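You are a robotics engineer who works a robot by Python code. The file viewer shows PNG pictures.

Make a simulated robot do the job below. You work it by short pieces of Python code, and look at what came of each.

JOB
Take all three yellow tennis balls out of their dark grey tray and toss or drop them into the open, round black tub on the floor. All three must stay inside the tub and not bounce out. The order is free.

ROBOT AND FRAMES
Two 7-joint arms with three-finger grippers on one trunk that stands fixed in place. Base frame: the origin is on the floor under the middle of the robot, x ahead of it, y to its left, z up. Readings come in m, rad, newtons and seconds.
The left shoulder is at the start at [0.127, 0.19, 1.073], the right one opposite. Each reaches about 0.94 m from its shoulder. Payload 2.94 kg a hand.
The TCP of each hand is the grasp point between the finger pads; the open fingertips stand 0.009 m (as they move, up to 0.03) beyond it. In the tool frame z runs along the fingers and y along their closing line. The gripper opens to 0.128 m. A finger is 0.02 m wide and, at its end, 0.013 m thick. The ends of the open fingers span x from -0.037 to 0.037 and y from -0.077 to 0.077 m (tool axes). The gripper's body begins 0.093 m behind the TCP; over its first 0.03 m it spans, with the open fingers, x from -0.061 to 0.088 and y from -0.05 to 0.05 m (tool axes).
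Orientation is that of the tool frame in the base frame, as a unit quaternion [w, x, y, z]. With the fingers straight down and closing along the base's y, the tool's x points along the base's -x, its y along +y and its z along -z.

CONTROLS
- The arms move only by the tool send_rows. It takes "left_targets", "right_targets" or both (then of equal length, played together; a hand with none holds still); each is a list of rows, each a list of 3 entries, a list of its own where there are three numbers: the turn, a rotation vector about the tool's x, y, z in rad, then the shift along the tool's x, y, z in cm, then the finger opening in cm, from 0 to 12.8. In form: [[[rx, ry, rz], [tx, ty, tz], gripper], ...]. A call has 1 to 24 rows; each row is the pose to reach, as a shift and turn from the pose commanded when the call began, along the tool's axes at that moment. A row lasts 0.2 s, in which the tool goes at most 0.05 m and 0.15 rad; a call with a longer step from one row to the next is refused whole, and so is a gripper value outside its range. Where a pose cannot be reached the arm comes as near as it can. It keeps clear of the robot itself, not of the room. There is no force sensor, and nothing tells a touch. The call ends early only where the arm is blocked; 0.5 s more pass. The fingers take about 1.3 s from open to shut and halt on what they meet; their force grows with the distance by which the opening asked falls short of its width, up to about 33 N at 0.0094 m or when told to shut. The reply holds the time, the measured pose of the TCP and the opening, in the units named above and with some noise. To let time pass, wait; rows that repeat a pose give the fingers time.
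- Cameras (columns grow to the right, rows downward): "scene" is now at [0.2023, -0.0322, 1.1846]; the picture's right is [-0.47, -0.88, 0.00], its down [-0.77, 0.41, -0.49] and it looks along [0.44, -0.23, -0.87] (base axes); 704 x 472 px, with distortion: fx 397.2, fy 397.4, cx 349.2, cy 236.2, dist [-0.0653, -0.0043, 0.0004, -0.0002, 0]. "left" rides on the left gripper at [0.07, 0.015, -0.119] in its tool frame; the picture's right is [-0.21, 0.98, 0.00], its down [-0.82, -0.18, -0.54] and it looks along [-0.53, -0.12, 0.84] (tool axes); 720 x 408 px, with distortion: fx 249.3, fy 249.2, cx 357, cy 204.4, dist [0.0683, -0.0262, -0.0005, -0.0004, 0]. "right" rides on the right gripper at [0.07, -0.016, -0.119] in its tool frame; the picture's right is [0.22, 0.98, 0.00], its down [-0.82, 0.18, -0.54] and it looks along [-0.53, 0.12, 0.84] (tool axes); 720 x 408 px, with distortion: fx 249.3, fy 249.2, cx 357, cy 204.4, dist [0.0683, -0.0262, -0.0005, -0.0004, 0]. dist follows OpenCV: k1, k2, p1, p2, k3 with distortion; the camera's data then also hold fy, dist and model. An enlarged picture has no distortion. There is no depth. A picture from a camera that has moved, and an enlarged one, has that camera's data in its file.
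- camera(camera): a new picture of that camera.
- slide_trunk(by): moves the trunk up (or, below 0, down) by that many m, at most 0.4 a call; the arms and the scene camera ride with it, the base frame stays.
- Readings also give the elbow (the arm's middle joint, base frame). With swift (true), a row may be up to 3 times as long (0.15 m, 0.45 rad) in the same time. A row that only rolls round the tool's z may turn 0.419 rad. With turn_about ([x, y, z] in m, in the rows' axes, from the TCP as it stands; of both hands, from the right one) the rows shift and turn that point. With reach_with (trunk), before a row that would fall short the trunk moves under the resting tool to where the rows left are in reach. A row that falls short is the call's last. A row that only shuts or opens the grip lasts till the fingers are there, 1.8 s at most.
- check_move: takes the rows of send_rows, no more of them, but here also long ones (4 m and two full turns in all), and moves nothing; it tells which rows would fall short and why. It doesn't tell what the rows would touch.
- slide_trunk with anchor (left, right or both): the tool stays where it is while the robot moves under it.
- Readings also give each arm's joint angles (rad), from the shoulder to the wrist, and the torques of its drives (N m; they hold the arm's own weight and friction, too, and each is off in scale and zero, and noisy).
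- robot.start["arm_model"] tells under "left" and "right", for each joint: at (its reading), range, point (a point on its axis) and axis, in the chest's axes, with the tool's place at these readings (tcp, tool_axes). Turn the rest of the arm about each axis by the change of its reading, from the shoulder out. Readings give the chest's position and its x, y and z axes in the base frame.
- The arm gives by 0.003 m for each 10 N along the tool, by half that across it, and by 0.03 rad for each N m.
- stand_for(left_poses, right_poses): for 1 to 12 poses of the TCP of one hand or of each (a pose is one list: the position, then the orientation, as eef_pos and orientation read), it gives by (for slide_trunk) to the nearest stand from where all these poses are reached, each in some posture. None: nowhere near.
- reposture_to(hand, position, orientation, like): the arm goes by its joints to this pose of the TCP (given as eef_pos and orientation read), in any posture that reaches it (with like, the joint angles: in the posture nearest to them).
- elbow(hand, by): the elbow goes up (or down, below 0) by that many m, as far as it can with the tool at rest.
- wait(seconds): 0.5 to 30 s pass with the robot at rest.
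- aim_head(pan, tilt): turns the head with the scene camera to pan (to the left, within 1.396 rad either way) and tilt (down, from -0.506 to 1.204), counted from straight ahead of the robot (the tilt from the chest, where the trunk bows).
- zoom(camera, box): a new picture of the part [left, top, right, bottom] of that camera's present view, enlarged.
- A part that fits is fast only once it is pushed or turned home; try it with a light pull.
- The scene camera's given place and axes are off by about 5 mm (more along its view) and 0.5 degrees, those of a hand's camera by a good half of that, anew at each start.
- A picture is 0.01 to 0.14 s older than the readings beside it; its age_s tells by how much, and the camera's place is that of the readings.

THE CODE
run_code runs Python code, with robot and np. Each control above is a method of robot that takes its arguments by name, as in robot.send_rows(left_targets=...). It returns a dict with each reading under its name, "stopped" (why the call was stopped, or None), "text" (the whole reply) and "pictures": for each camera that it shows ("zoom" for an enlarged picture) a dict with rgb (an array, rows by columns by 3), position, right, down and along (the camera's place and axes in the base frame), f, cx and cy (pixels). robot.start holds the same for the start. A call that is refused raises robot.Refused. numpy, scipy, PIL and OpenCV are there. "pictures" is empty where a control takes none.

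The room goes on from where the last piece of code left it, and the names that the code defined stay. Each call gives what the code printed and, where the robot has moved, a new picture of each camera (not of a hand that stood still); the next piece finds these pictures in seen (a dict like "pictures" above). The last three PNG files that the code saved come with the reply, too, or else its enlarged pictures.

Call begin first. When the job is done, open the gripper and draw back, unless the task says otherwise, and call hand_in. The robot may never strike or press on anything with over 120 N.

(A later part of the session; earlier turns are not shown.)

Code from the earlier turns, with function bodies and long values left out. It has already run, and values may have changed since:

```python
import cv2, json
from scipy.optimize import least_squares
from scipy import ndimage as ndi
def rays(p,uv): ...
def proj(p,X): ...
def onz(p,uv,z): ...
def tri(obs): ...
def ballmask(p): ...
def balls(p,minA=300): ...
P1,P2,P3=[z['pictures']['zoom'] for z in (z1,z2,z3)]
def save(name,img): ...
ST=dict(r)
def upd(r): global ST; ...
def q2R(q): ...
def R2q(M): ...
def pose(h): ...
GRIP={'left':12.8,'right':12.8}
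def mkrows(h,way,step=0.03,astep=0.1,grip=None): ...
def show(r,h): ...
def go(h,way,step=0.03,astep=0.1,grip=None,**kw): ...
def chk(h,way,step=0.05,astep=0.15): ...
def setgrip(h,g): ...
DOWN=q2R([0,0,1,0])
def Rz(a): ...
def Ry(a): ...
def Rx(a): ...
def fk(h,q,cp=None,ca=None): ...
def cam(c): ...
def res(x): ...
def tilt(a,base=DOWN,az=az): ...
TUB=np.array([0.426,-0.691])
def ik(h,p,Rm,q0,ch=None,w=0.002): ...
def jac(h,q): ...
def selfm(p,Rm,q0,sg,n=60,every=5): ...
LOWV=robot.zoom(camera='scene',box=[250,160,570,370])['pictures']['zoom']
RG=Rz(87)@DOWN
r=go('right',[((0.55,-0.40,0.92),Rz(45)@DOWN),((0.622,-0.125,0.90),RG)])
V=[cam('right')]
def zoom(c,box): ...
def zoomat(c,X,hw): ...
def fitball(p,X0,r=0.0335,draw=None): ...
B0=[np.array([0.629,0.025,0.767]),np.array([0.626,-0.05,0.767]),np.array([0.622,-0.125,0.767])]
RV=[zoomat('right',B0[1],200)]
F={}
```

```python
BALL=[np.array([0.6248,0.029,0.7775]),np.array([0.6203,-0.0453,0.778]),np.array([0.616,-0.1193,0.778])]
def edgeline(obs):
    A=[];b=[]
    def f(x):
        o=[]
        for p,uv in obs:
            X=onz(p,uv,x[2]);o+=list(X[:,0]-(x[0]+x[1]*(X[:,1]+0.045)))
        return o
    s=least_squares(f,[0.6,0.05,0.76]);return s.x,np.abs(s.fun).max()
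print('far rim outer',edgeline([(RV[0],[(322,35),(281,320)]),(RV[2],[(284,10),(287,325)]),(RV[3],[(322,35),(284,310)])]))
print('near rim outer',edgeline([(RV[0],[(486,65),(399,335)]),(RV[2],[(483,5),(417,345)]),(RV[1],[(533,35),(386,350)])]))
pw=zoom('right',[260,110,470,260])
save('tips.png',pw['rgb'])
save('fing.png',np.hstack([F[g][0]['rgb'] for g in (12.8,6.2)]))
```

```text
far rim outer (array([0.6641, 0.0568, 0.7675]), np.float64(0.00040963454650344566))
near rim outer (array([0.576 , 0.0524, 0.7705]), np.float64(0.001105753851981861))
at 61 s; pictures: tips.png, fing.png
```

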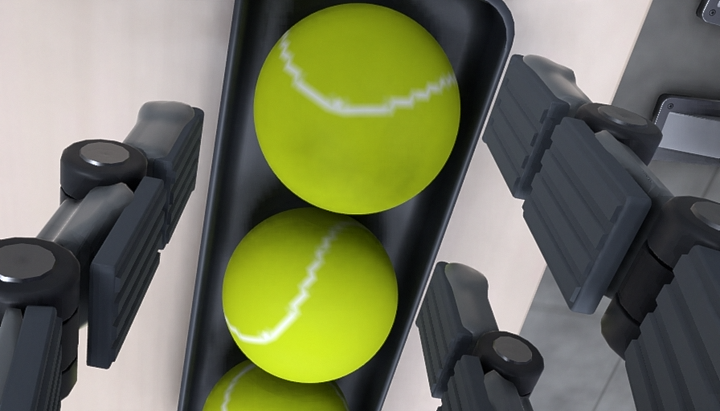

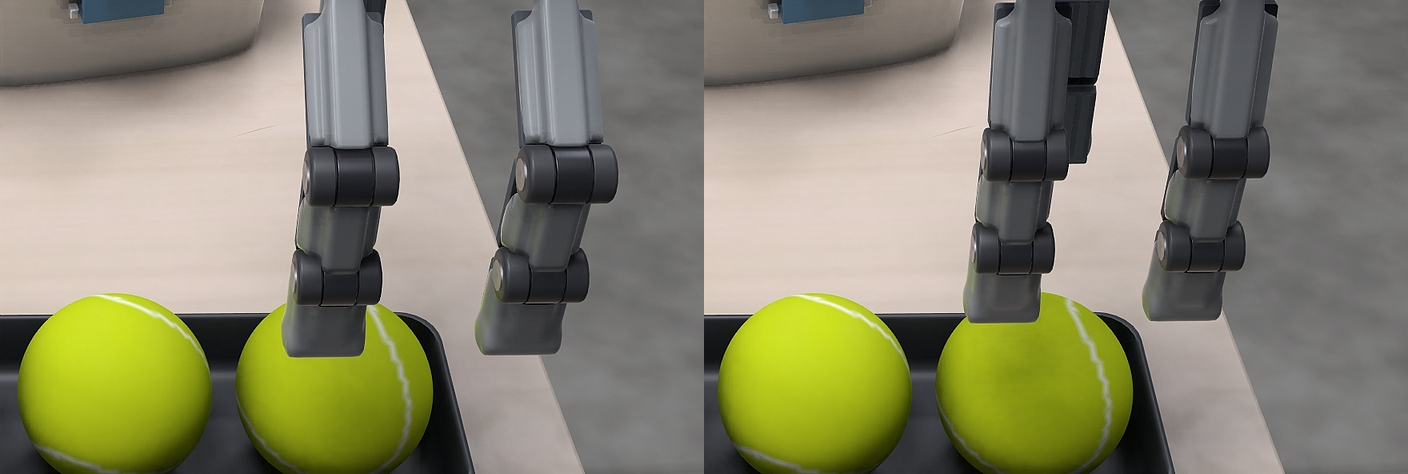

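```python
def totool(p,po):
    t,Rm=po;o=dict(p);o['position']=Rm.T@(p['position']-t)
    for k in ('right','down','along'): o[k]=Rm.T@p[k]
    return o
pt=totool(pw,pose('right'));print(pt['position'])
def onax(p,uv,ax,val):
    r=rays(p,uv)[0];return p['position']+r*(val-p['position'][ax])/r[ax]
w=0.0613
for nm,uv,x,y in [('near1',(513,56),.037,w/2),('near2',(483,137),.017,w/2),('th1',(203,108),.01,-w/2),('th2',(197,185),-.01,-w/2),('far1',(436,263),-.017,w/2),('far2',(416,320),-.037,w/2),('near base1',(553,101),.037,w/2),('near base2',(515,196),.017,w/2)]:
    print(nm,onax(pt,uv,0,x),onax(pt,uv,1,y))
for g,w,pts in [(12.8,.128,[((489,154),.037,1),((472,185),.017,1),((238,150),.01,-1),((239,180),-.01,-1),((445,233),-.017,1),((435,253),-.037,1)]),(8.6,.0856,[((444,137),.037,1),((429,166),.017,1),((286,148),.01,-1),((285,177),-.01,-1),((410,213),-.017,1),((402,234),-.037,1)])]:
    p=totool(F[g][1],F[g][2])
    for uv,x,s_ in pts: print(g,onax(p,uv,0,x),onax(p,uv,1,s_*w/2))
```

```text
[ 0.0713 -0.0147 -0.1204]
near1 [0.037  0.0315 0.0283] [0.0376 0.0306 0.0256]
near2 [0.017  0.032  0.0306] [0.0185 0.0306 0.0263]
th1 [ 0.01   -0.0328  0.0303] [ 0.0173 -0.0307  0.0124]
th2 [-0.01   -0.0321  0.0306] [-0.0034 -0.0307  0.0183]
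far1 [-0.017   0.0304  0.027 ] [-0.0175  0.0306  0.0279]
far2 [-0.037   0.031   0.0286] [-0.0363  0.0306  0.0276]
near base1 [0.037  0.0332 0.0013] [ 0.0388  0.0306 -0.0051]
near base2 [0.017  0.0332 0.0013] [ 0.0199  0.0306 -0.0052]
12.8 [0.037  0.0586 0.    ] [0.0347 0.064  0.0087]
12.8 [0.017  0.0619 0.0053] [0.0156 0.064  0.0087]
12.8 [ 0.01   -0.0651  0.005 ] [ 0.0113 -0.064   0.0024]
12.8 [-0.01   -0.0668  0.0088] [-0.0058 -0.064   0.0019]
12.8 [-0.017   0.0598  0.0031] [-0.0218  0.064   0.0099]
12.8 [-0.037   0.0621  0.0062] [-0.0396  0.064   0.0093]
8.6 [0.037  0.0449 0.0247] [0.0382 0.0428 0.0197]
8.6 [0.017  0.0443 0.0275] [0.0184 0.0428 0.0238]
8.6 [ 0.01   -0.045   0.0257] [ 0.0145 -0.0428  0.015 ]
8.6 [-0.01   -0.0445  0.0262] [-0.0052 -0.0428  0.0176]
8.6 [-0.017   0.0425  0.0223] [-0.0175  0.0428  0.0231]
8.6 [-0.037   0.0434  0.0235] [-0.036   0.0428  0.0221]
at 61 s; pictures: none, as the robot has not moved
```

```python
RG=Rz(86.8)@DOWN
setgrip('right',8.6)
def ballintool(B):
    p=zoomat('right',B,170);X,n,e=fitball(p,B);t,Rm=pose('right')
    print('ball',X,'in tool',Rm.T@(X-t),n,round(e,2));return X,p
b=BALL[2]
go('right',[((b[0]+0.002,b[1],0.84),RG)],step=0.015)
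X,p=ballintool(b)
go('right',[((b[0]+0.002,b[1],0.802),RG)],step=0.008)
X,p=ballintool(b)
save('a.png',p['rgb']);save('b.png',zoomat('scene',b,70)['rgb'])
```

```text
t 61.7 stop None right [ 0.623 -0.125  0.87 ] [-0.002 -0.689  0.725 -0.001] w 0.0857 q [ 1.897  1.119 -1.051  1.728  1.557 -1.703 -0.48 ] elbow [0.4254, -0.3958, 1.0631] chest [0.0778, -0.001, 1.0746]
t 62.7 stop None right [ 0.6184 -0.1195  0.8394] [ 0.002 -0.686  0.728  0.003] w 0.0857 q [ 1.848  1.105 -1.061  1.752  1.518 -1.655 -0.45 ] elbow [0.4281, -0.396, 1.0514] chest [0.0781, -0.001, 1.0746]
ball [ 0.6157 -0.119   0.7783] in tool [0.0001 0.0026 0.0611] 114 0.24
t 64.0 stop None right [ 0.616  -0.1175  0.8031] [-0.003 -0.686  0.727 -0.001] w 0.0857 q [ 1.798  1.082 -1.086  1.747  1.464 -1.613 -0.449] elbow [0.4245, -0.396, 1.0311] chest [0.0779, -0.001, 1.0746]
ball [ 0.6166 -0.119   0.7772] in tool [ 0.0013 -0.0008  0.0259] 108 0.3
at 64 s; pictures: scene, right, a.png, b.png
```

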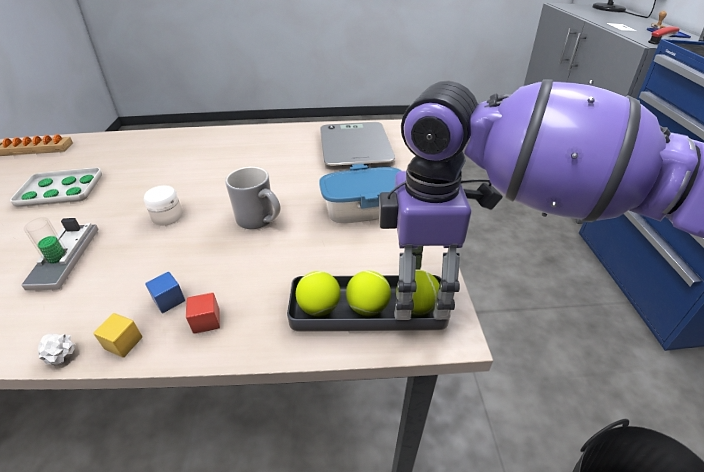

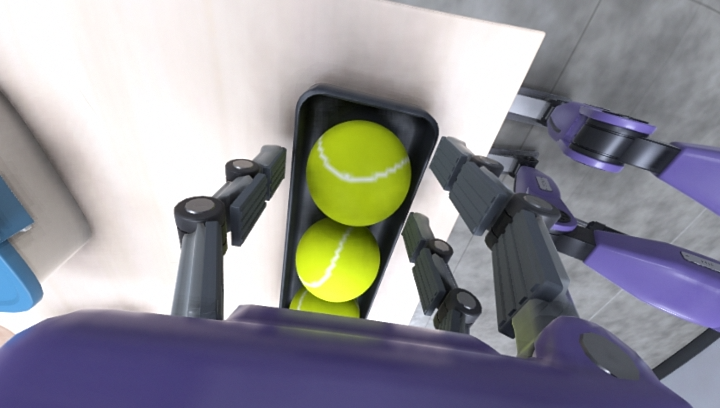

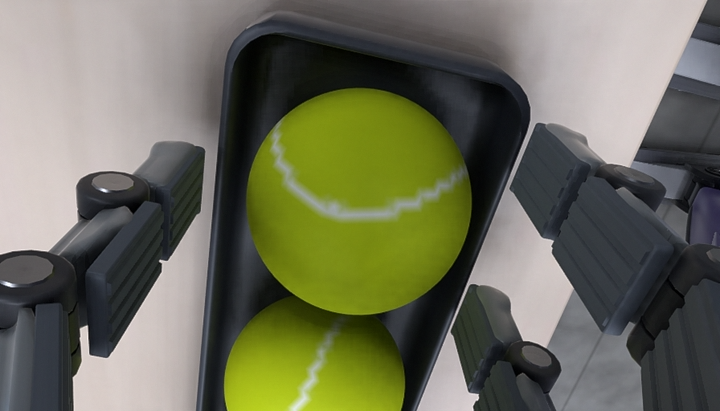

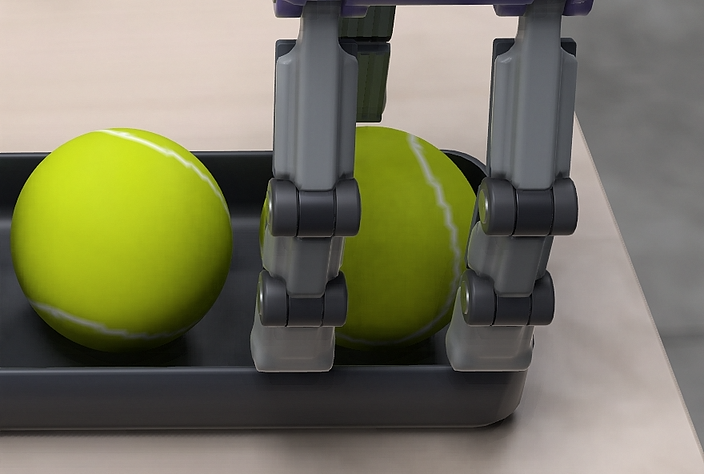

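```python
def settle(): return upd(robot.wait(seconds=0.5))
settle();print(pose('right')[0])
go('right',[((b[0]+0.002,b[1],0.7992),RG)]);settle();print(pose('right')[0])
X,p=ballintool(b)
setgrip('right',7.0)
setgrip('right',4.5);settle()
X,p=ballintool(b);a1=p['rgb'];s1=zoomat('scene',b,70)['rgb']
t=pose('right')[0]
go('right',[((t[0],t[1],0.86),RG)],step=0.012);settle()
X,p=ballintool(b+[0,0,0.06])
save('a.png',np.hstack([a1,p['rgb']]));save('b.png',s1)
```

```text
[ 0.6161 -0.1175  0.8033]
t 65.1 stop None right [ 0.6182 -0.1212  0.7997] [ 0.002 -0.689  0.725  0.004] w 0.0857 q [ 1.787  1.089 -1.082  1.744  1.463 -1.599 -0.469] elbow [0.4243, -0.3949, 1.0311] chest [0.0778, -0.0012, 1.0746]
[ 0.6182 -0.121   0.8   ]
ball [ 0.6149 -0.1183  0.7771] in tool [-0.0024  0.0034  0.023 ] 108 0.3
t 66.4 stop None right [ 0.6182 -0.121   0.8   ] [ 0.002 -0.689  0.725  0.002] w 0.0695 q [ 1.787  1.089 -1.082  1.744  1.463 -1.599 -0.469] elbow [0.426, -0.3969, 1.0302] chest [0.0778, -0.001, 1.0746]
t 67.2 stop None right [ 0.6182 -0.121   0.8001] [ 0.002 -0.689  0.725  0.002] w 0.0613 q [ 1.787  1.089 -1.082  1.744  1.463 -1.6   -0.469] elbow [0.426, -0.3969, 1.0302] chest [0.0778, -0.001, 1.0746]
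ball [ 0.6168 -0.1189  0.7769] in tool [-0.0019  0.0015  0.0232] 107 0.26
t 69.1 stop None right [ 0.6193 -0.1197  0.8584] [-0.001 -0.686  0.727 -0.001] w 0.0613 q [ 1.883  1.11  -1.054  1.747  1.543 -1.689 -0.45 ] elbow [0.4279, -0.3922, 1.0598] chest [0.0779, -0.0009, 1.0739]
ball [ 0.6194 -0.118   0.8357] in tool [-0.0019  0.0001  0.0222] 98 0.38
at 70 s; pictures: scene, right, a.png, b.png
```

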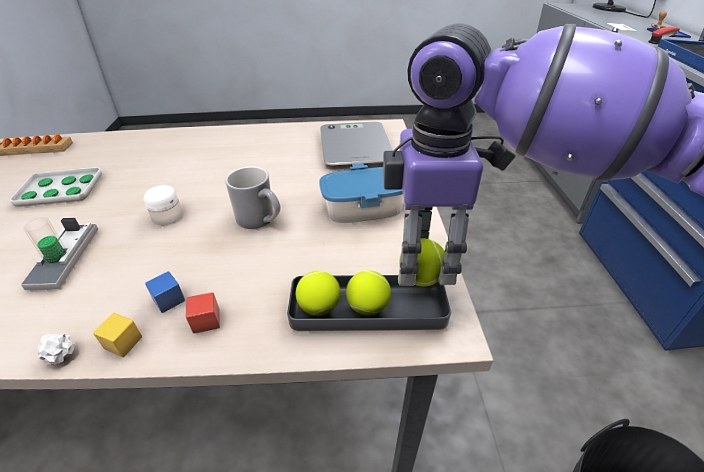

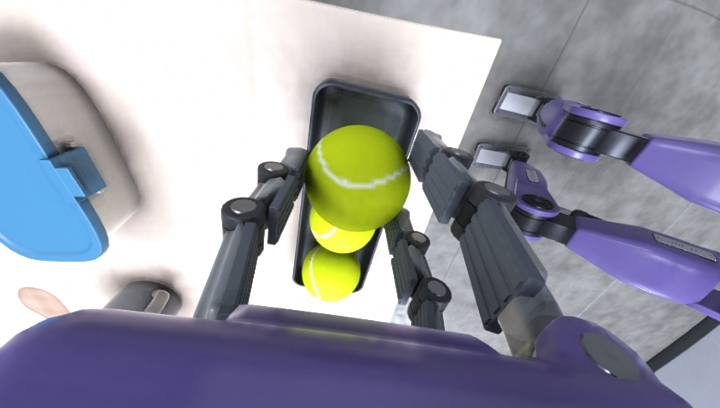

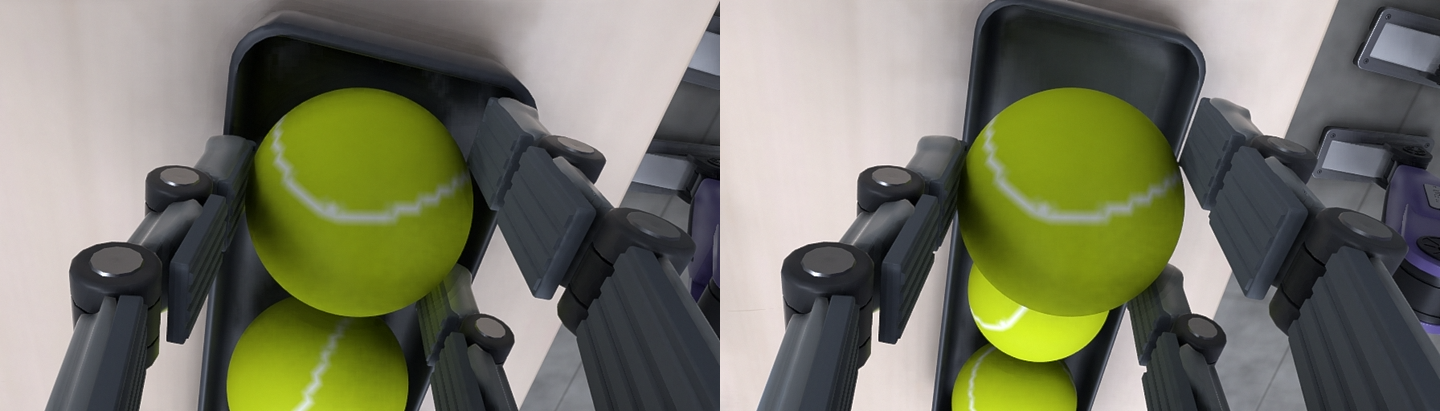

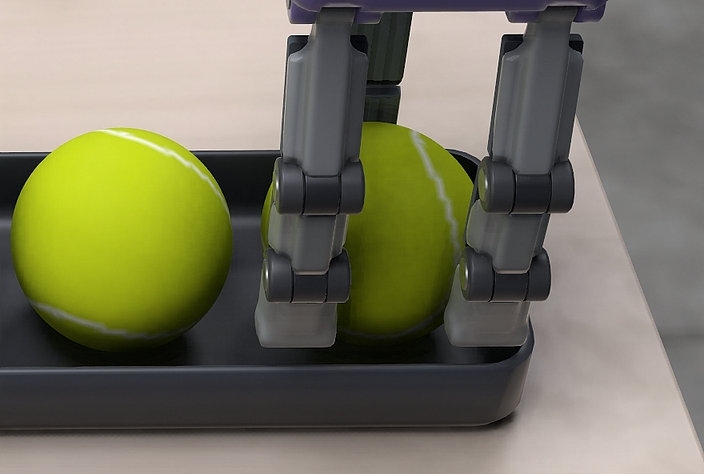

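```python
def held():
    t,Rm=pose('right');p=cam('right');X,n,e=fitball(p,t+Rm@np.array([0,0,0.022]));print('held ball in tool',Rm.T@(X-t),n,round(e,2),'w',ST['right_gripper_width'])
upd(robot.aim_head(pan=0,tilt=0.5))
go('right',[((0.61,-0.16,0.90),RG),((0.56,-0.40,0.91),Rz(45)@DOWN),((0.52,-0.64,0.87),DOWN)],step=0.03,astep=0.1);held()
r=upd(robot.slide_trunk(by=-0.275));show(r,'right');show(r,'left');held()
chk('right',[((0.54,-0.69,0.45),DOWN),((0.43,-0.69,0.38),tilt(12)),((0.426,-0.70,0.14),tilt(12))])
```

```text
t 75.2 stop None right [ 0.5185 -0.6425  0.8714] [-0.001 -0.003  1.    -0.003] w 0.0613 q [ 1.37   1.918 -1.023  1.269  1.92  -1.393 -0.232] elbow [0.2022, -0.5426, 1.1587] chest [0.0764, 0.0, 1.0776]
held ball in tool [-0.0017  0.0001  0.0246] 119 0.28 w 0.0613
t 79.1 stop None right [ 0.5179 -0.6429  0.5949] [-0.003  0.001  1.    -0.001] w 0.0613 q [ 1.234  2.25  -1.037  1.487  2.238 -1.126 -0.347] elbow [0.2358, -0.5119, 0.9636] chest [0.152, 0.0001, 0.8087]
t 79.1 stop None left [0.2602 0.7382 0.6249] [ 0.    -0.422  0.906 -0.001] w 0.1279 q [ 1.223  2.557 -1.738  1.503  2.827 -0.953 -0.349] elbow [0.171, 0.4658, 1.0335] chest [0.152, 0.0001, 0.8087]
held ball in tool [-0.0013  0.0011  0.0226] 118 0.59 w 0.0613
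12 every row is in reach
at 79 s; pictures: scene, right, left
```

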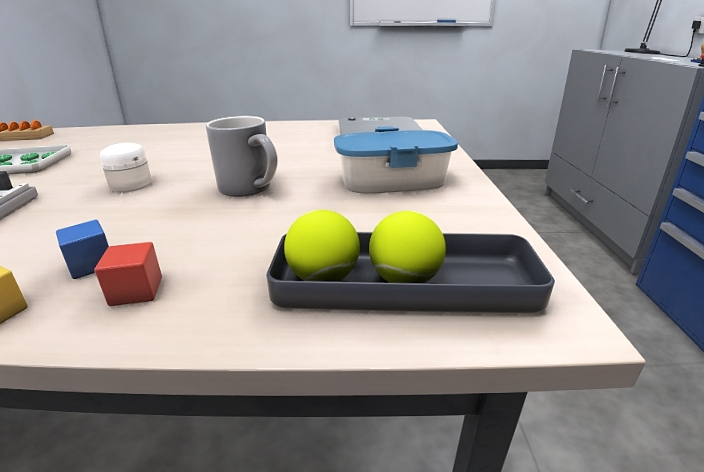

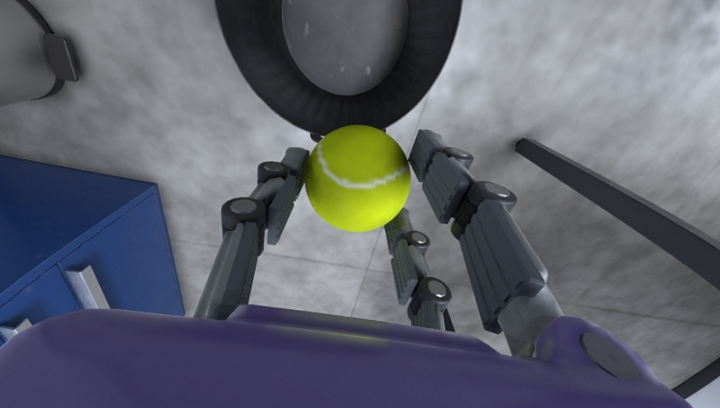

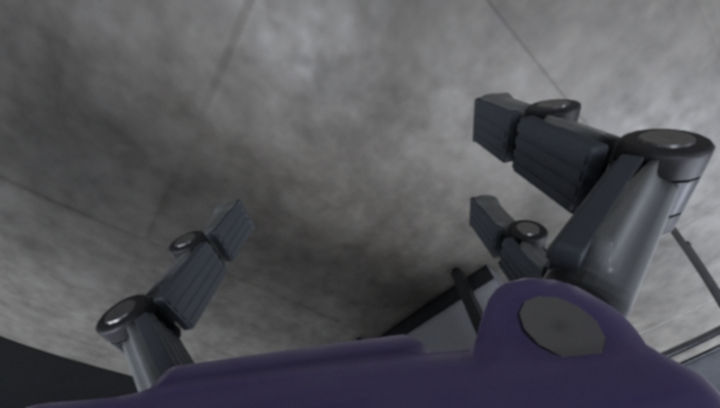

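```python
go('right',[((0.45,-0.68,0.45),tilt(6)),((0.426,-0.692,0.33),tilt(12))],step=0.025);held()
p=cam('right');im=p['rgb'].copy()
th=np.linspace(0,2*np.pi,90)
for uv in proj(p,np.c_[TUB[0]+.177*np.cos(th),TUB[1]+.177*np.sin(th),0*th+.249]):
    if np.abs(uv).max()<2000: cv2.circle(im,(int(uv[0]),int(uv[1])),2,(255,0,0),-1)
save('a.png',im)
chk('right',[((0.428,-0.70,0.145),tilt(12))])
go('right',[((0.428,-0.70,0.145),tilt(12))],step=0.02);held()
```

```text
t 82.0 stop None right [ 0.4281 -0.6915  0.3302] [ 0.048  0.     0.994 -0.095] w 0.0613 q [ 1.025  1.941 -1.41   1.524  1.943 -0.302 -0.147] elbow [0.2706, -0.5432, 0.8525] chest [0.1519, 0.0003, 0.8087]
held ball in tool [-0.0011 -0.0003  0.0221] 119 0.29 w 0.0613
4 every row is in reach
t 84.4 stop None right [ 0.4282 -0.6994  0.1454] [ 0.047  0.     0.994 -0.094] w 0.0613 q [ 0.929  1.401 -1.288  0.923  2.068 -0.314 -0.421] elbow [0.2798, -0.5245, 0.6621] chest [0.1515, 0.0011, 0.8093]
held ball in tool [-0.0021  0.      0.023 ] 118 0.28 w 0.0613
at 84 s; pictures: scene, right, a.png
```

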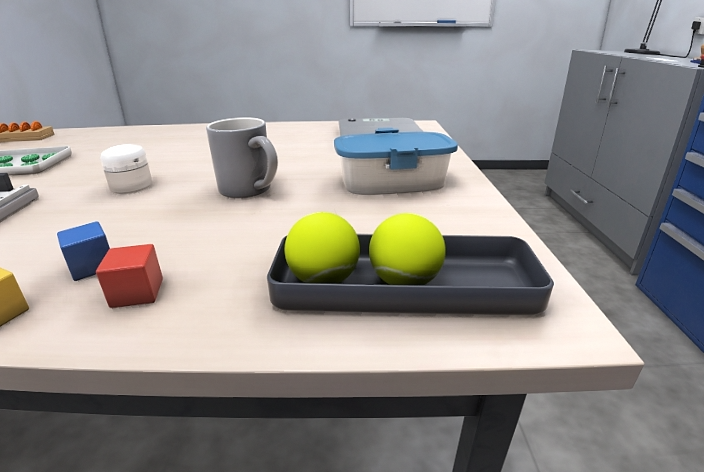

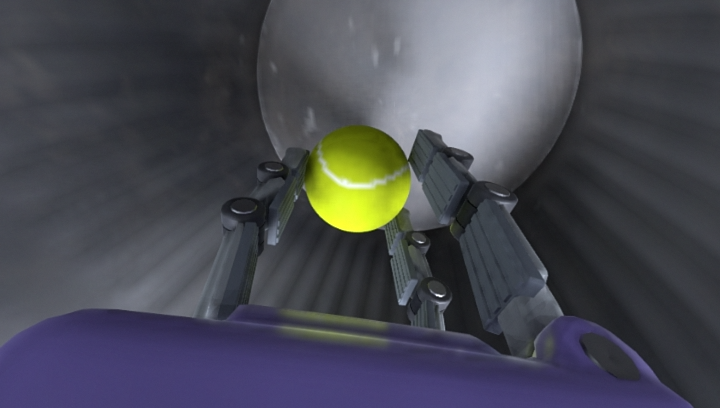

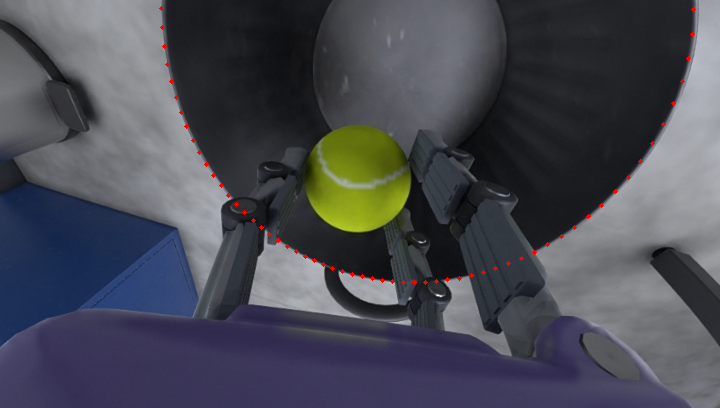

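```python
setgrip('right',8.6);upd(robot.wait(seconds=2))
save('a.png',cam('right')['rgb'])
go('right',[((0.426,-0.692,0.33),tilt(12)),((0.44,-0.68,0.45),tilt(6))],step=0.025)
```

```text
t 85.1 stop None right [ 0.4281 -0.6994  0.1453] [ 0.047  0.     0.994 -0.094] w 0.0858 q [ 0.929  1.401 -1.288  0.923  2.066 -0.314 -0.421] elbow [0.2798, -0.5245, 0.6621] chest [0.1516, 0.001, 0.8093]
t 90.4 stop None right [ 0.4413 -0.6788  0.4498] [ 0.02  -0.001  0.999 -0.044] w 0.0858 q [ 1.126  2.175 -1.36   1.6    2.271 -0.595 -0.449] elbow [0.2481, -0.5241, 0.9342] chest [0.1508, 0.0002, 0.8071]
at 90 s; pictures: scene, right, a.png
```

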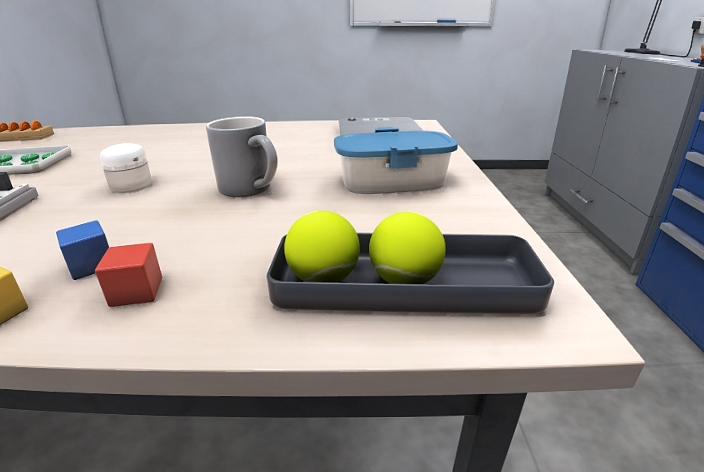

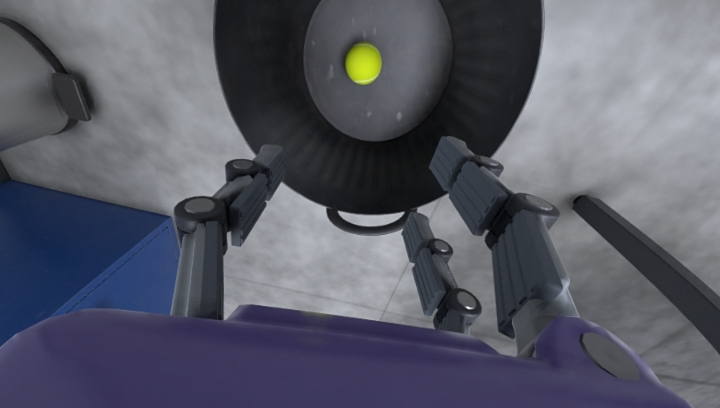

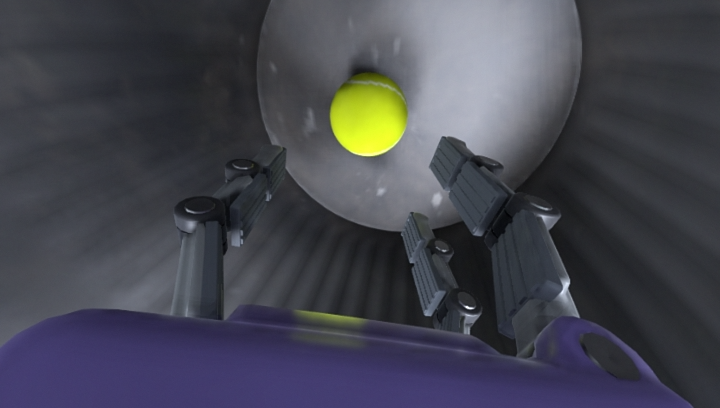

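```python
def back_to_tray(b):
    go('right',[((0.52,-0.64,0.60),DOWN)])
    r=upd(robot.slide_trunk(by=0.272));show(r,'right');show(r,'left')
    assert r['right_eef_pos'][2]>0.85
    upd(robot.aim_head(pan=-0.05,tilt=0.7))
    way=[((0.56,-0.40,0.91),Rz(45)@DOWN),((0.61,-0.16,0.90),RG),((b[0],b[1],0.88),RG)]
    chk('right',way)
    r=go('right',way,step=0.035,astep=0.11);assert r['stopped'] is None
def straddle(b):
    settle()
    go('right',[((b[0]+0.002,b[1],0.84),RG)],step=0.015);settle()
    X,p=ballintool(b)
    assert np.linalg.norm(X-b)<0.012
    go('right',[((X[0]+0.0015,X[1],0.7995),RG)],step=0.008);settle();print(pose('right')[0])
    X2,p=ballintool(X)
    save('a.png',p['rgb']);save('b.png',zoomat('scene',b,70)['rgb'])
    return X
back_to_tray(BALL[1]);X=straddle(BALL[1])
```

```text
t 92.0 stop None right [ 0.52   -0.6421  0.6007] [ 0.    -0.001  1.    -0.004] w 0.0858 q [ 1.178  2.267 -1.     1.491  2.264 -1.108 -0.36 ] elbow [0.2386, -0.5065, 0.9691] chest [0.1507, 0.0002, 0.8071]
t 95.8 stop None right [ 0.5206 -0.6413  0.8706] [ 0.003  0.001  1.    -0.005] w 0.0858 q [ 0.927  1.909 -0.576  1.258  1.923 -1.391 -0.216] elbow [0.1962, -0.5385, 1.1596] chest [0.0773, -0.0003, 1.0787]
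t 95.8 stop None left [0.2593 0.7387 0.8949] [ 0.    -0.422  0.906  0.001] w 0.1279 q [ 1.262  2.416 -1.587  1.447  2.454 -1.072  0.009] elbow [0.077, 0.4908, 1.2713] chest [0.0773, -0.0003, 1.0787]
14 every row is in reach
t 101.5 stop None right [ 0.6155 -0.0469  0.8819] [-0.002 -0.687  0.727  0.001] w 0.0858 q [ 1.913  0.922 -1.009  1.681  1.503 -1.773 -0.349] elbow [0.4615, -0.3353, 1.0544] chest [0.0763, 0.0, 1.0821]
t 103.1 stop None right [ 0.6252 -0.0438  0.837 ] [-0.002 -0.686  0.727  0.001] w 0.0858 q [ 1.857  0.895 -1.035  1.649  1.442 -1.716 -0.377] elbow [0.4562, -0.3335, 1.0314] chest [0.0767, 0.0001, 1.082]
ball [ 0.6202 -0.0442  0.777 ] in tool [0.0006 0.0045 0.0601] 114 0.27
t 105.0 stop None right [ 0.6215 -0.0416  0.8011] [ 0.004 -0.687  0.726  0.001] w 0.0858 q [ 1.799  0.888 -1.054  1.663  1.386 -1.658 -0.374] elbow [0.4536, -0.3335, 1.0116] chest [0.0766, 0.0001, 1.082]
[ 0.6214 -0.0419  0.8015]
ball [ 0.6191 -0.0444  0.7762] in tool [0.0028 0.0023 0.0253] 107 0.31
at 105 s; pictures: scene, right, left, a.png, b.png
```

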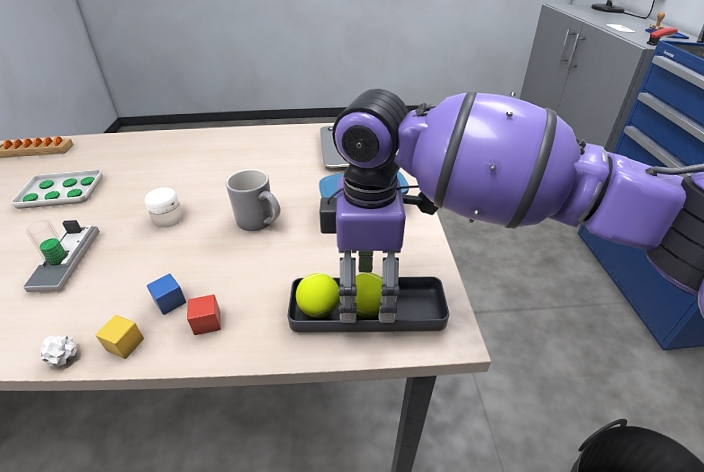

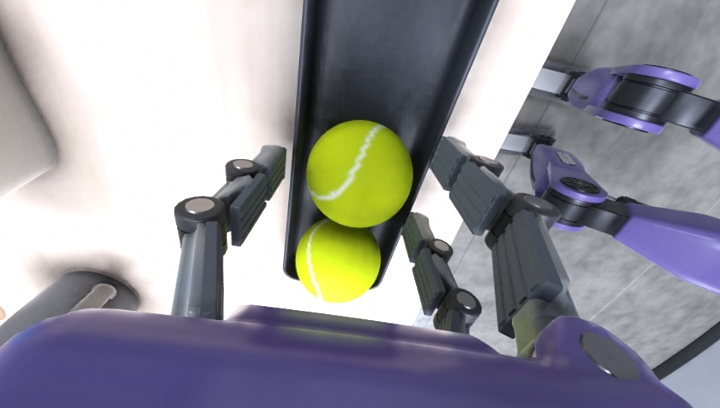

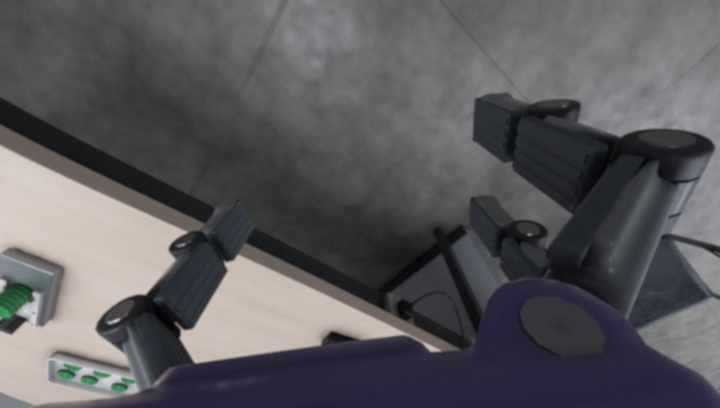

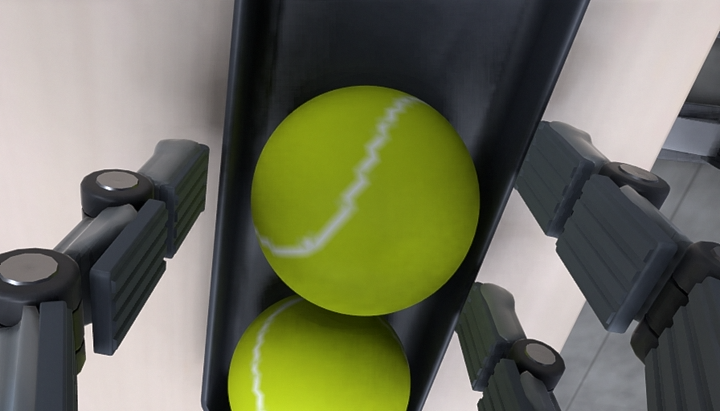

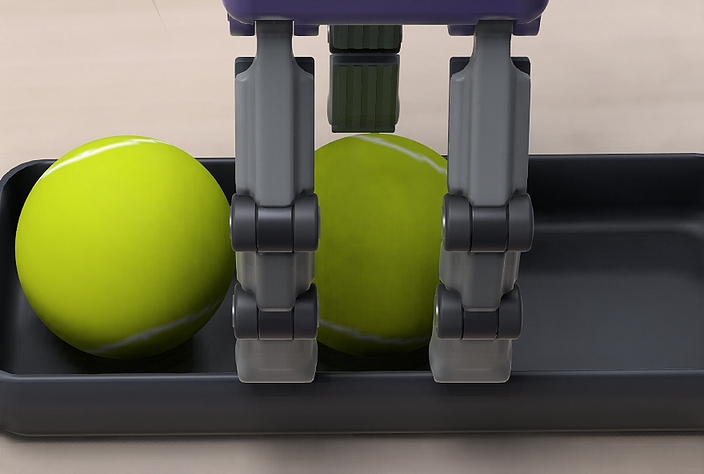

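```python
def nudge(d):
    r=upd(robot.send_rows(right_targets=[[[0,0,0],list(map(float,d)),float(GRIP['right'])]]));settle();print(pose('right')[0])
def grab(b):
    setgrip('right',7.0);setgrip('right',4.5);settle();held()
    t=pose('right')[0]
    go('right',[((t[0],t[1],0.87),RG)],step=0.012);settle();held()
nudge([0.15,0,0.25]);ballintool(X);grab(X)
```

```text
[ 0.6204 -0.0445  0.7985]
ball [ 0.62   -0.0447  0.7772] in tool [0.0004 0.0005 0.0213] 106 0.31
t 107.2 stop None right [ 0.6205 -0.0444  0.7985] [ 0.004 -0.687  0.726  0.001] w 0.0695 q [ 1.794  0.894 -1.054  1.667  1.386 -1.656 -0.375] elbow [0.4509, -0.3379, 1.0117] chest [0.0767, 0.0001, 1.082]
t 108.0 stop None right [ 0.6204 -0.0443  0.7987] [ 0.004 -0.687  0.726  0.001] w 0.0609 q [ 1.794  0.894 -1.052  1.667  1.386 -1.656 -0.375] elbow [0.4509, -0.3379, 1.0117] chest [0.0767, 0.0001, 1.082]
held ball in tool [ 0.0014 -0.0003  0.0201] 106 0.31 w 0.0609
t 110.1 stop None right [ 0.6209 -0.0453  0.8717] [ 0.001 -0.687  0.727 -0.001] w 0.0609 q [ 1.904  0.915 -1.012  1.67   1.482 -1.759 -0.358] elbow [0.4589, -0.335, 1.0475] chest [0.0767, 0.0004, 1.082]
held ball in tool [ 0.     -0.0006  0.0228] 102 0.44 w 0.0609
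at 111 s; pictures: scene, right, 203_zoom.png
```

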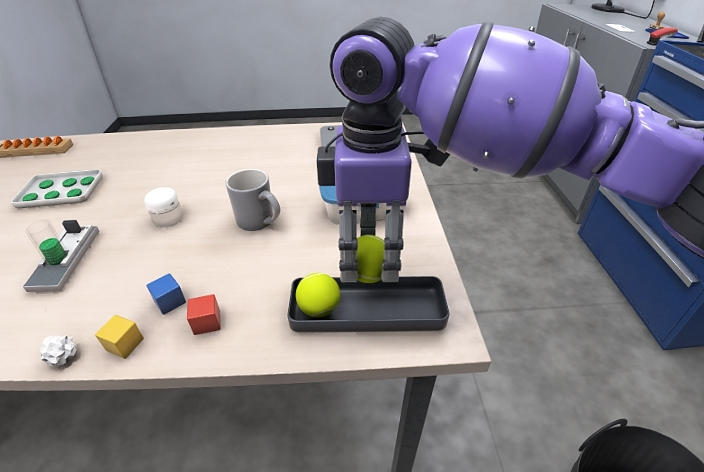

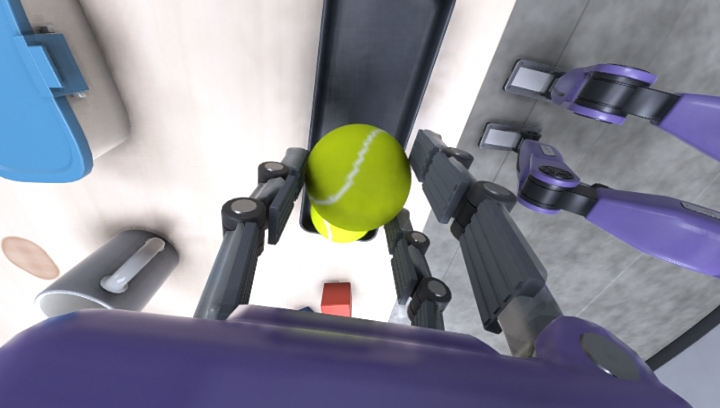

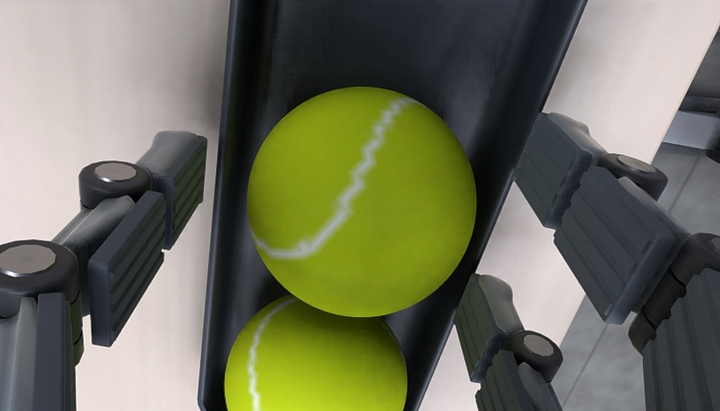

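```python
def to_tub():
    upd(robot.aim_head(pan=0,tilt=0.5))
    t=pose('right')[0]
    r=go('right',[((0.61,t[1]-0.04,0.90),RG),((0.56,-0.40,0.91),Rz(45)@DOWN),((0.52,-0.64,0.87),DOWN)],step=0.034,astep=0.1);held();assert r['stopped'] is None
    r=upd(robot.slide_trunk(by=max(-0.28,r['trunk travel left (down, up)'][0]+0.002)));show(r,'right');show(r,'left');held()
    r=go('right',[((0.45,-0.68,0.45),tilt(6)),((0.426,-0.692,0.33),tilt(12))],step=0.025);held()
to_tub()
```

```text
t 116.2 stop None right [ 0.5228 -0.639   0.8698] [-0.003  0.001  1.    -0.004] w 0.0609 q [ 1.368  1.902 -1.014  1.271  1.906 -1.396 -0.211] elbow [0.2072, -0.5391, 1.1584] chest [0.0772, 0.0004, 1.0782]
held ball in tool [-0.0007  0.0012  0.0249] 120 0.27 w 0.0609
t 120.1 stop None right [ 0.5217 -0.6411  0.5907] [-0.005  0.001  1.    -0.001] w 0.0609 q [ 1.227  2.238 -1.023  1.484  2.229 -1.133 -0.339] elbow [0.2376, -0.5144, 0.9548] chest [0.1516, -0.0013, 0.8058]
t 120.1 stop None left [0.2605 0.7383 0.6162] [ 0.001 -0.422  0.906  0.   ] w 0.1279 q [ 1.33   2.56  -1.756  1.51   2.71  -0.958 -0.271] elbow [0.1535, 0.4692, 1.0245] chest [0.1516, -0.0013, 0.8058]
held ball in tool [-0.      0.0034  0.0239] 120 0.63 w 0.0609
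t 123.0 stop None right [ 0.4295 -0.6907  0.3283] [ 0.049 -0.002  0.994 -0.094] w 0.0609 q [ 1.023  1.944 -1.407  1.527  1.951 -0.3   -0.161] elbow [0.2702, -0.5427, 0.8537] chest [0.1515, -0.0012, 0.8059]
held ball in tool [ 0.0002 -0.0004  0.0206] 119 0.38 w 0.0609
at 123 s; pictures: scene, right, left
```

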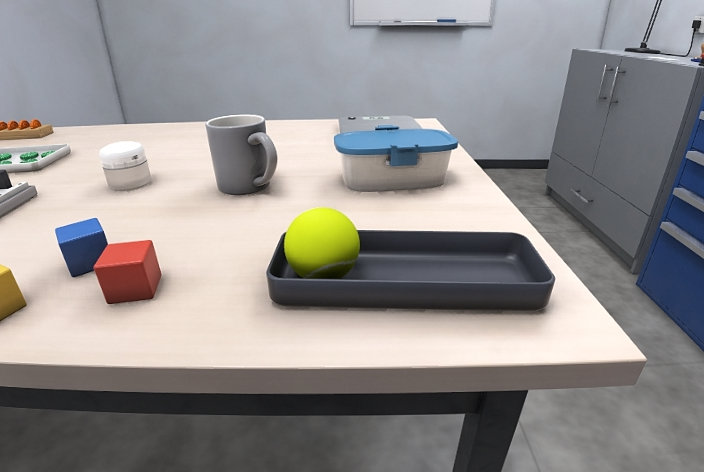

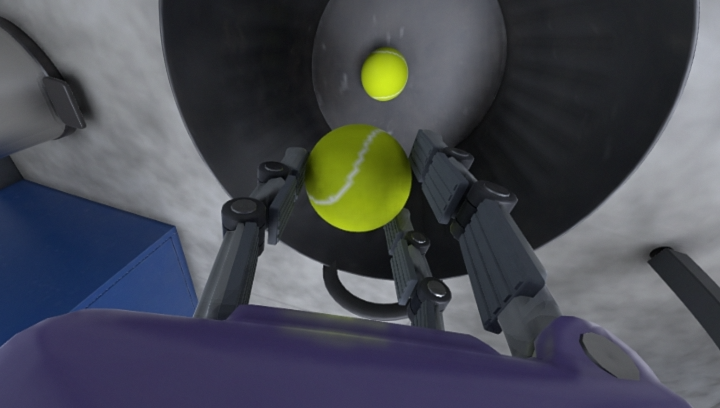

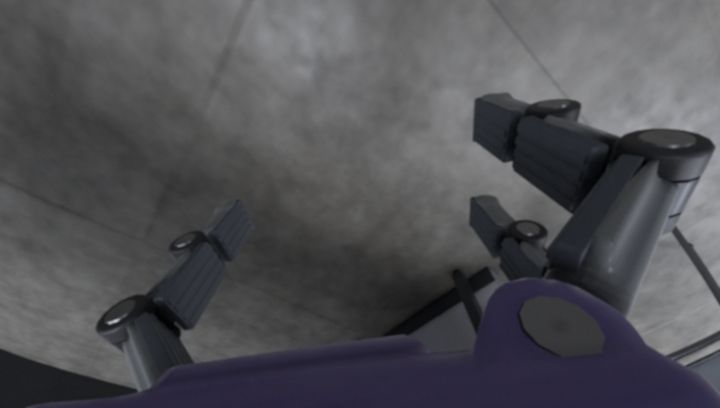

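```python
print(onz(seen['right'],[(384,75)],0.04))
def drop(xy):
    chk('right',[((xy[0],xy[1],0.145),tilt(10))])
    r=go('right',[((xy[0]-0.003,xy[1]+0.005,0.28),tilt(10)),((xy[0],xy[1],0.145),tilt(10))],step=0.02);held()
    assert r['right_eef_pos'][2]<0.19
    setgrip('right',8.6);upd(robot.wait(seconds=2))
    save('a.png',cam('right')['rgb'])
    go('right',[((xy[0]-0.003,xy[1]+0.005,0.33),tilt(10)),((0.44,-0.68,0.45),tilt(6))],step=0.025)
drop((0.46,-0.665))
```

```text
[[ 0.419  -0.7146  0.04  ]]
4 every row is in reach
t 125.7 stop None right [ 0.4567 -0.6656  0.1466] [ 0.039  0.001  0.996 -0.081] w 0.0609 q [ 1.007  1.412 -1.314  0.995  1.885 -0.363 -0.211] elbow [0.2982, -0.5225, 0.6699] chest [0.1516, 0.0005, 0.8083]
held ball in tool [-0.0016  0.      0.023 ] 119 0.33 w 0.0609
t 126.6 stop None right [ 0.4568 -0.6656  0.1468] [ 0.039  0.003  0.996 -0.077] w 0.0856 q [ 0.997  1.408 -1.295  0.986  1.909 -0.372 -0.246] elbow [0.2964, -0.5226, 0.6668] chest [0.1517, 0.0005, 0.8083]
t 132.0 stop None right [ 0.4413 -0.6772  0.4477] [ 0.023 -0.004  0.998 -0.05 ] w 0.0856 q [ 1.159  2.178 -1.384  1.62   2.229 -0.583 -0.417] elbow [0.2475, -0.5257, 0.9344] chest [0.1521, 0.0004, 0.8073]
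at 132 s; pictures: scene, right, a.png
```

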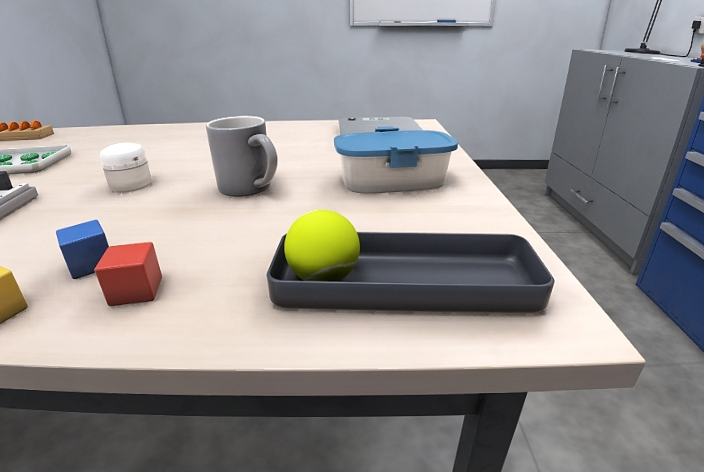

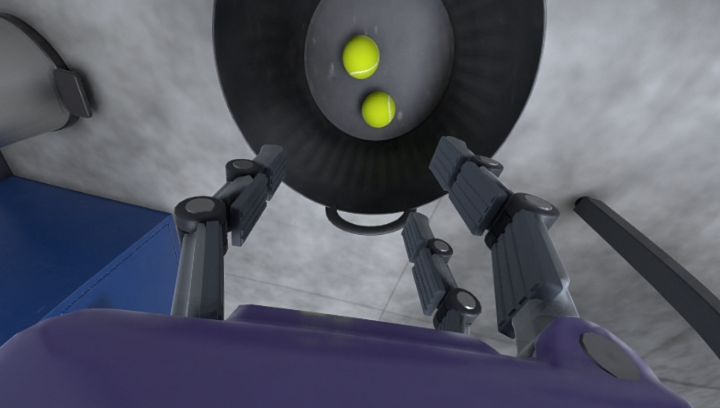

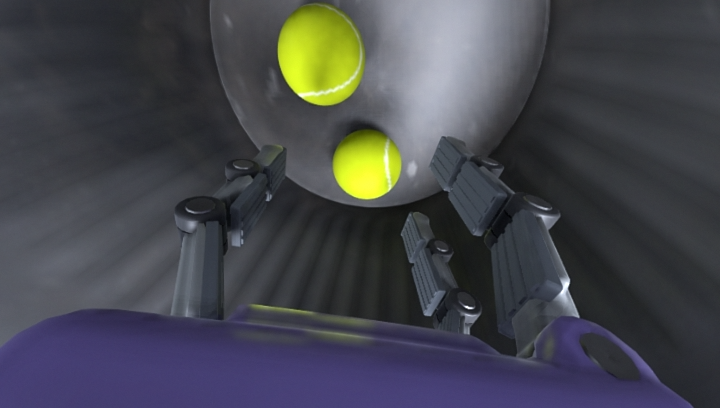

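```python
back_to_tray(BALL[0]);X=straddle(BALL[0])
```

```text
t 133.7 stop None right [ 0.523  -0.6429  0.6012] [-0.002 -0.001  1.     0.001] w 0.0856 q [ 1.223  2.243 -1.007  1.464  2.241 -1.15  -0.353] elbow [0.2364, -0.5075, 0.9608] chest [0.1519, 0.0005, 0.8073]
t 137.5 stop None right [ 0.5228 -0.6412  0.8721] [-0.001  0.     1.     0.002] w 0.0856 q [ 1.045  1.894 -0.665  1.232  1.915 -1.426 -0.23 ] elbow [0.2048, -0.5404, 1.1513] chest [0.0769, -0.0003, 1.0759]
t 137.5 stop None left [0.259  0.7383 0.8877] [ 0.    -0.422  0.906  0.001] w 0.1279 q [ 1.306  2.409 -1.607  1.449  2.423 -1.072  0.026] elbow [0.0715, 0.4941, 1.2683] chest [0.0769, -0.0003, 1.0759]
15 every row is in reach
t 143.6 stop None right [0.625  0.0296 0.8803] [-0.001 -0.687  0.726 -0.001] w 0.0856 q [ 1.991  0.737 -1.047  1.538  1.468 -1.778 -0.298] elbow [0.4799, -0.267, 1.0513] chest [0.0781, -0.0007, 1.0791]
t 145.2 stop None right [0.6277 0.0298 0.8387] [ 0.002 -0.686  0.727  0.002] w 0.0856 q [ 1.929  0.728 -1.068  1.534  1.417 -1.721 -0.312] elbow [0.4799, -0.2722, 1.0286] chest [0.0781, -0.0005, 1.0791]
ball [0.625  0.0287 0.777 ] in tool [0.0016 0.0025 0.062 ] 120 0.26
t 147.0 stop None right [0.6268 0.0262 0.7997] [-0.003 -0.687  0.726 -0.001] w 0.0856 q [ 1.876  0.716 -1.094  1.531  1.37  -1.679 -0.321] elbow [0.4752, -0.2753, 1.0107] chest [0.0782, -0.0005, 1.0791]
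[0.6269 0.0262 0.8   ]
ball [0.6248 0.0301 0.7759] in tool [-0.004   0.0022  0.0241] 119 0.49
at 148 s; pictures: scene, right, left, a.png, b.png
```

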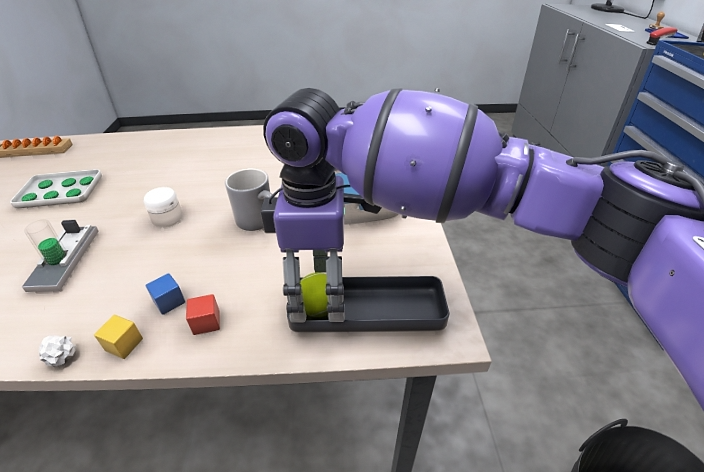

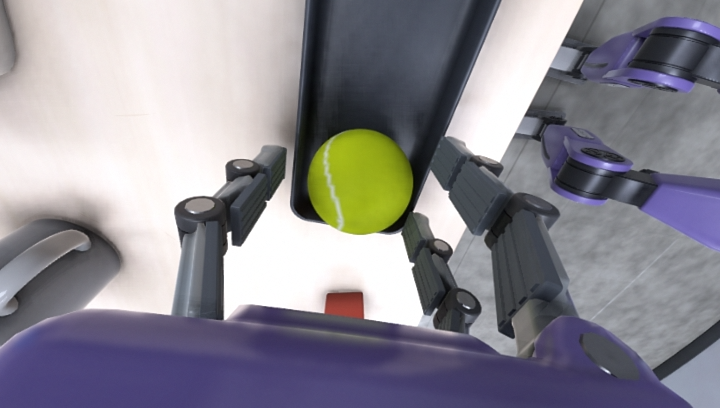

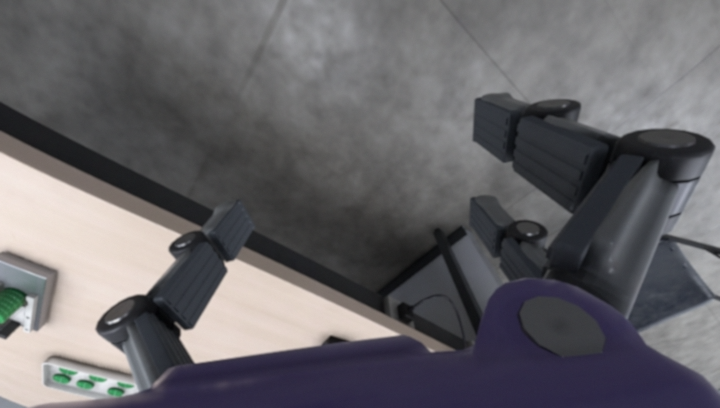

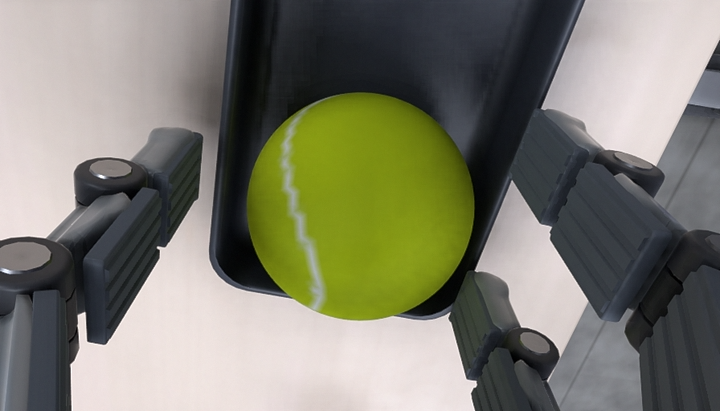

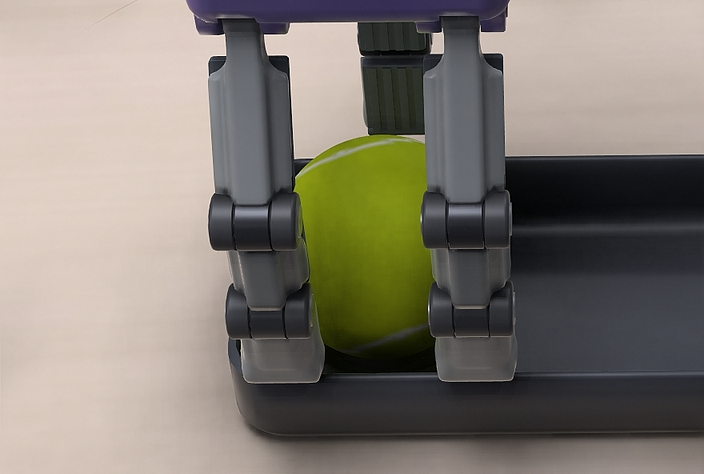

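```python
nudge([-0.3,0,0.1]);ballintool(X);grab(X)
```

```text
[0.627  0.0289 0.7982]
ball [0.6238 0.0299 0.7769] in tool [-0.0009  0.0032  0.0214] 119 0.39
t 149.3 stop None right [0.627  0.0288 0.7982] [-0.003 -0.687  0.726 -0.001] w 0.0697 q [ 1.876  0.709 -1.096  1.525  1.367 -1.677 -0.319] elbow [0.4745, -0.2683, 1.0104] chest [0.0781, -0.0005, 1.0791]
t 150.3 stop None right [0.6271 0.0288 0.7986] [-0.002 -0.687  0.726 -0.002] w 0.0609 q [ 1.878  0.709 -1.096  1.525  1.365 -1.677 -0.319] elbow [0.4745, -0.2683, 1.0104] chest [0.0781, -0.0005, 1.0791]
held ball in tool [-0.0014  0.001   0.0212] 118 0.66 w 0.0609
t 152.5 stop None right [0.627  0.0273 0.8691] [ 0.001 -0.687  0.727  0.002] w 0.0609 q [ 1.974  0.738 -1.047  1.538  1.459 -1.765 -0.304] elbow [0.4779, -0.2711, 1.0422] chest [0.0788, -0.0001, 1.0776]
held ball in tool [-0.0022 -0.0001  0.0239] 118 0.43 w 0.0609
at 153 s; pictures: scene, right, 248_zoom.png
```

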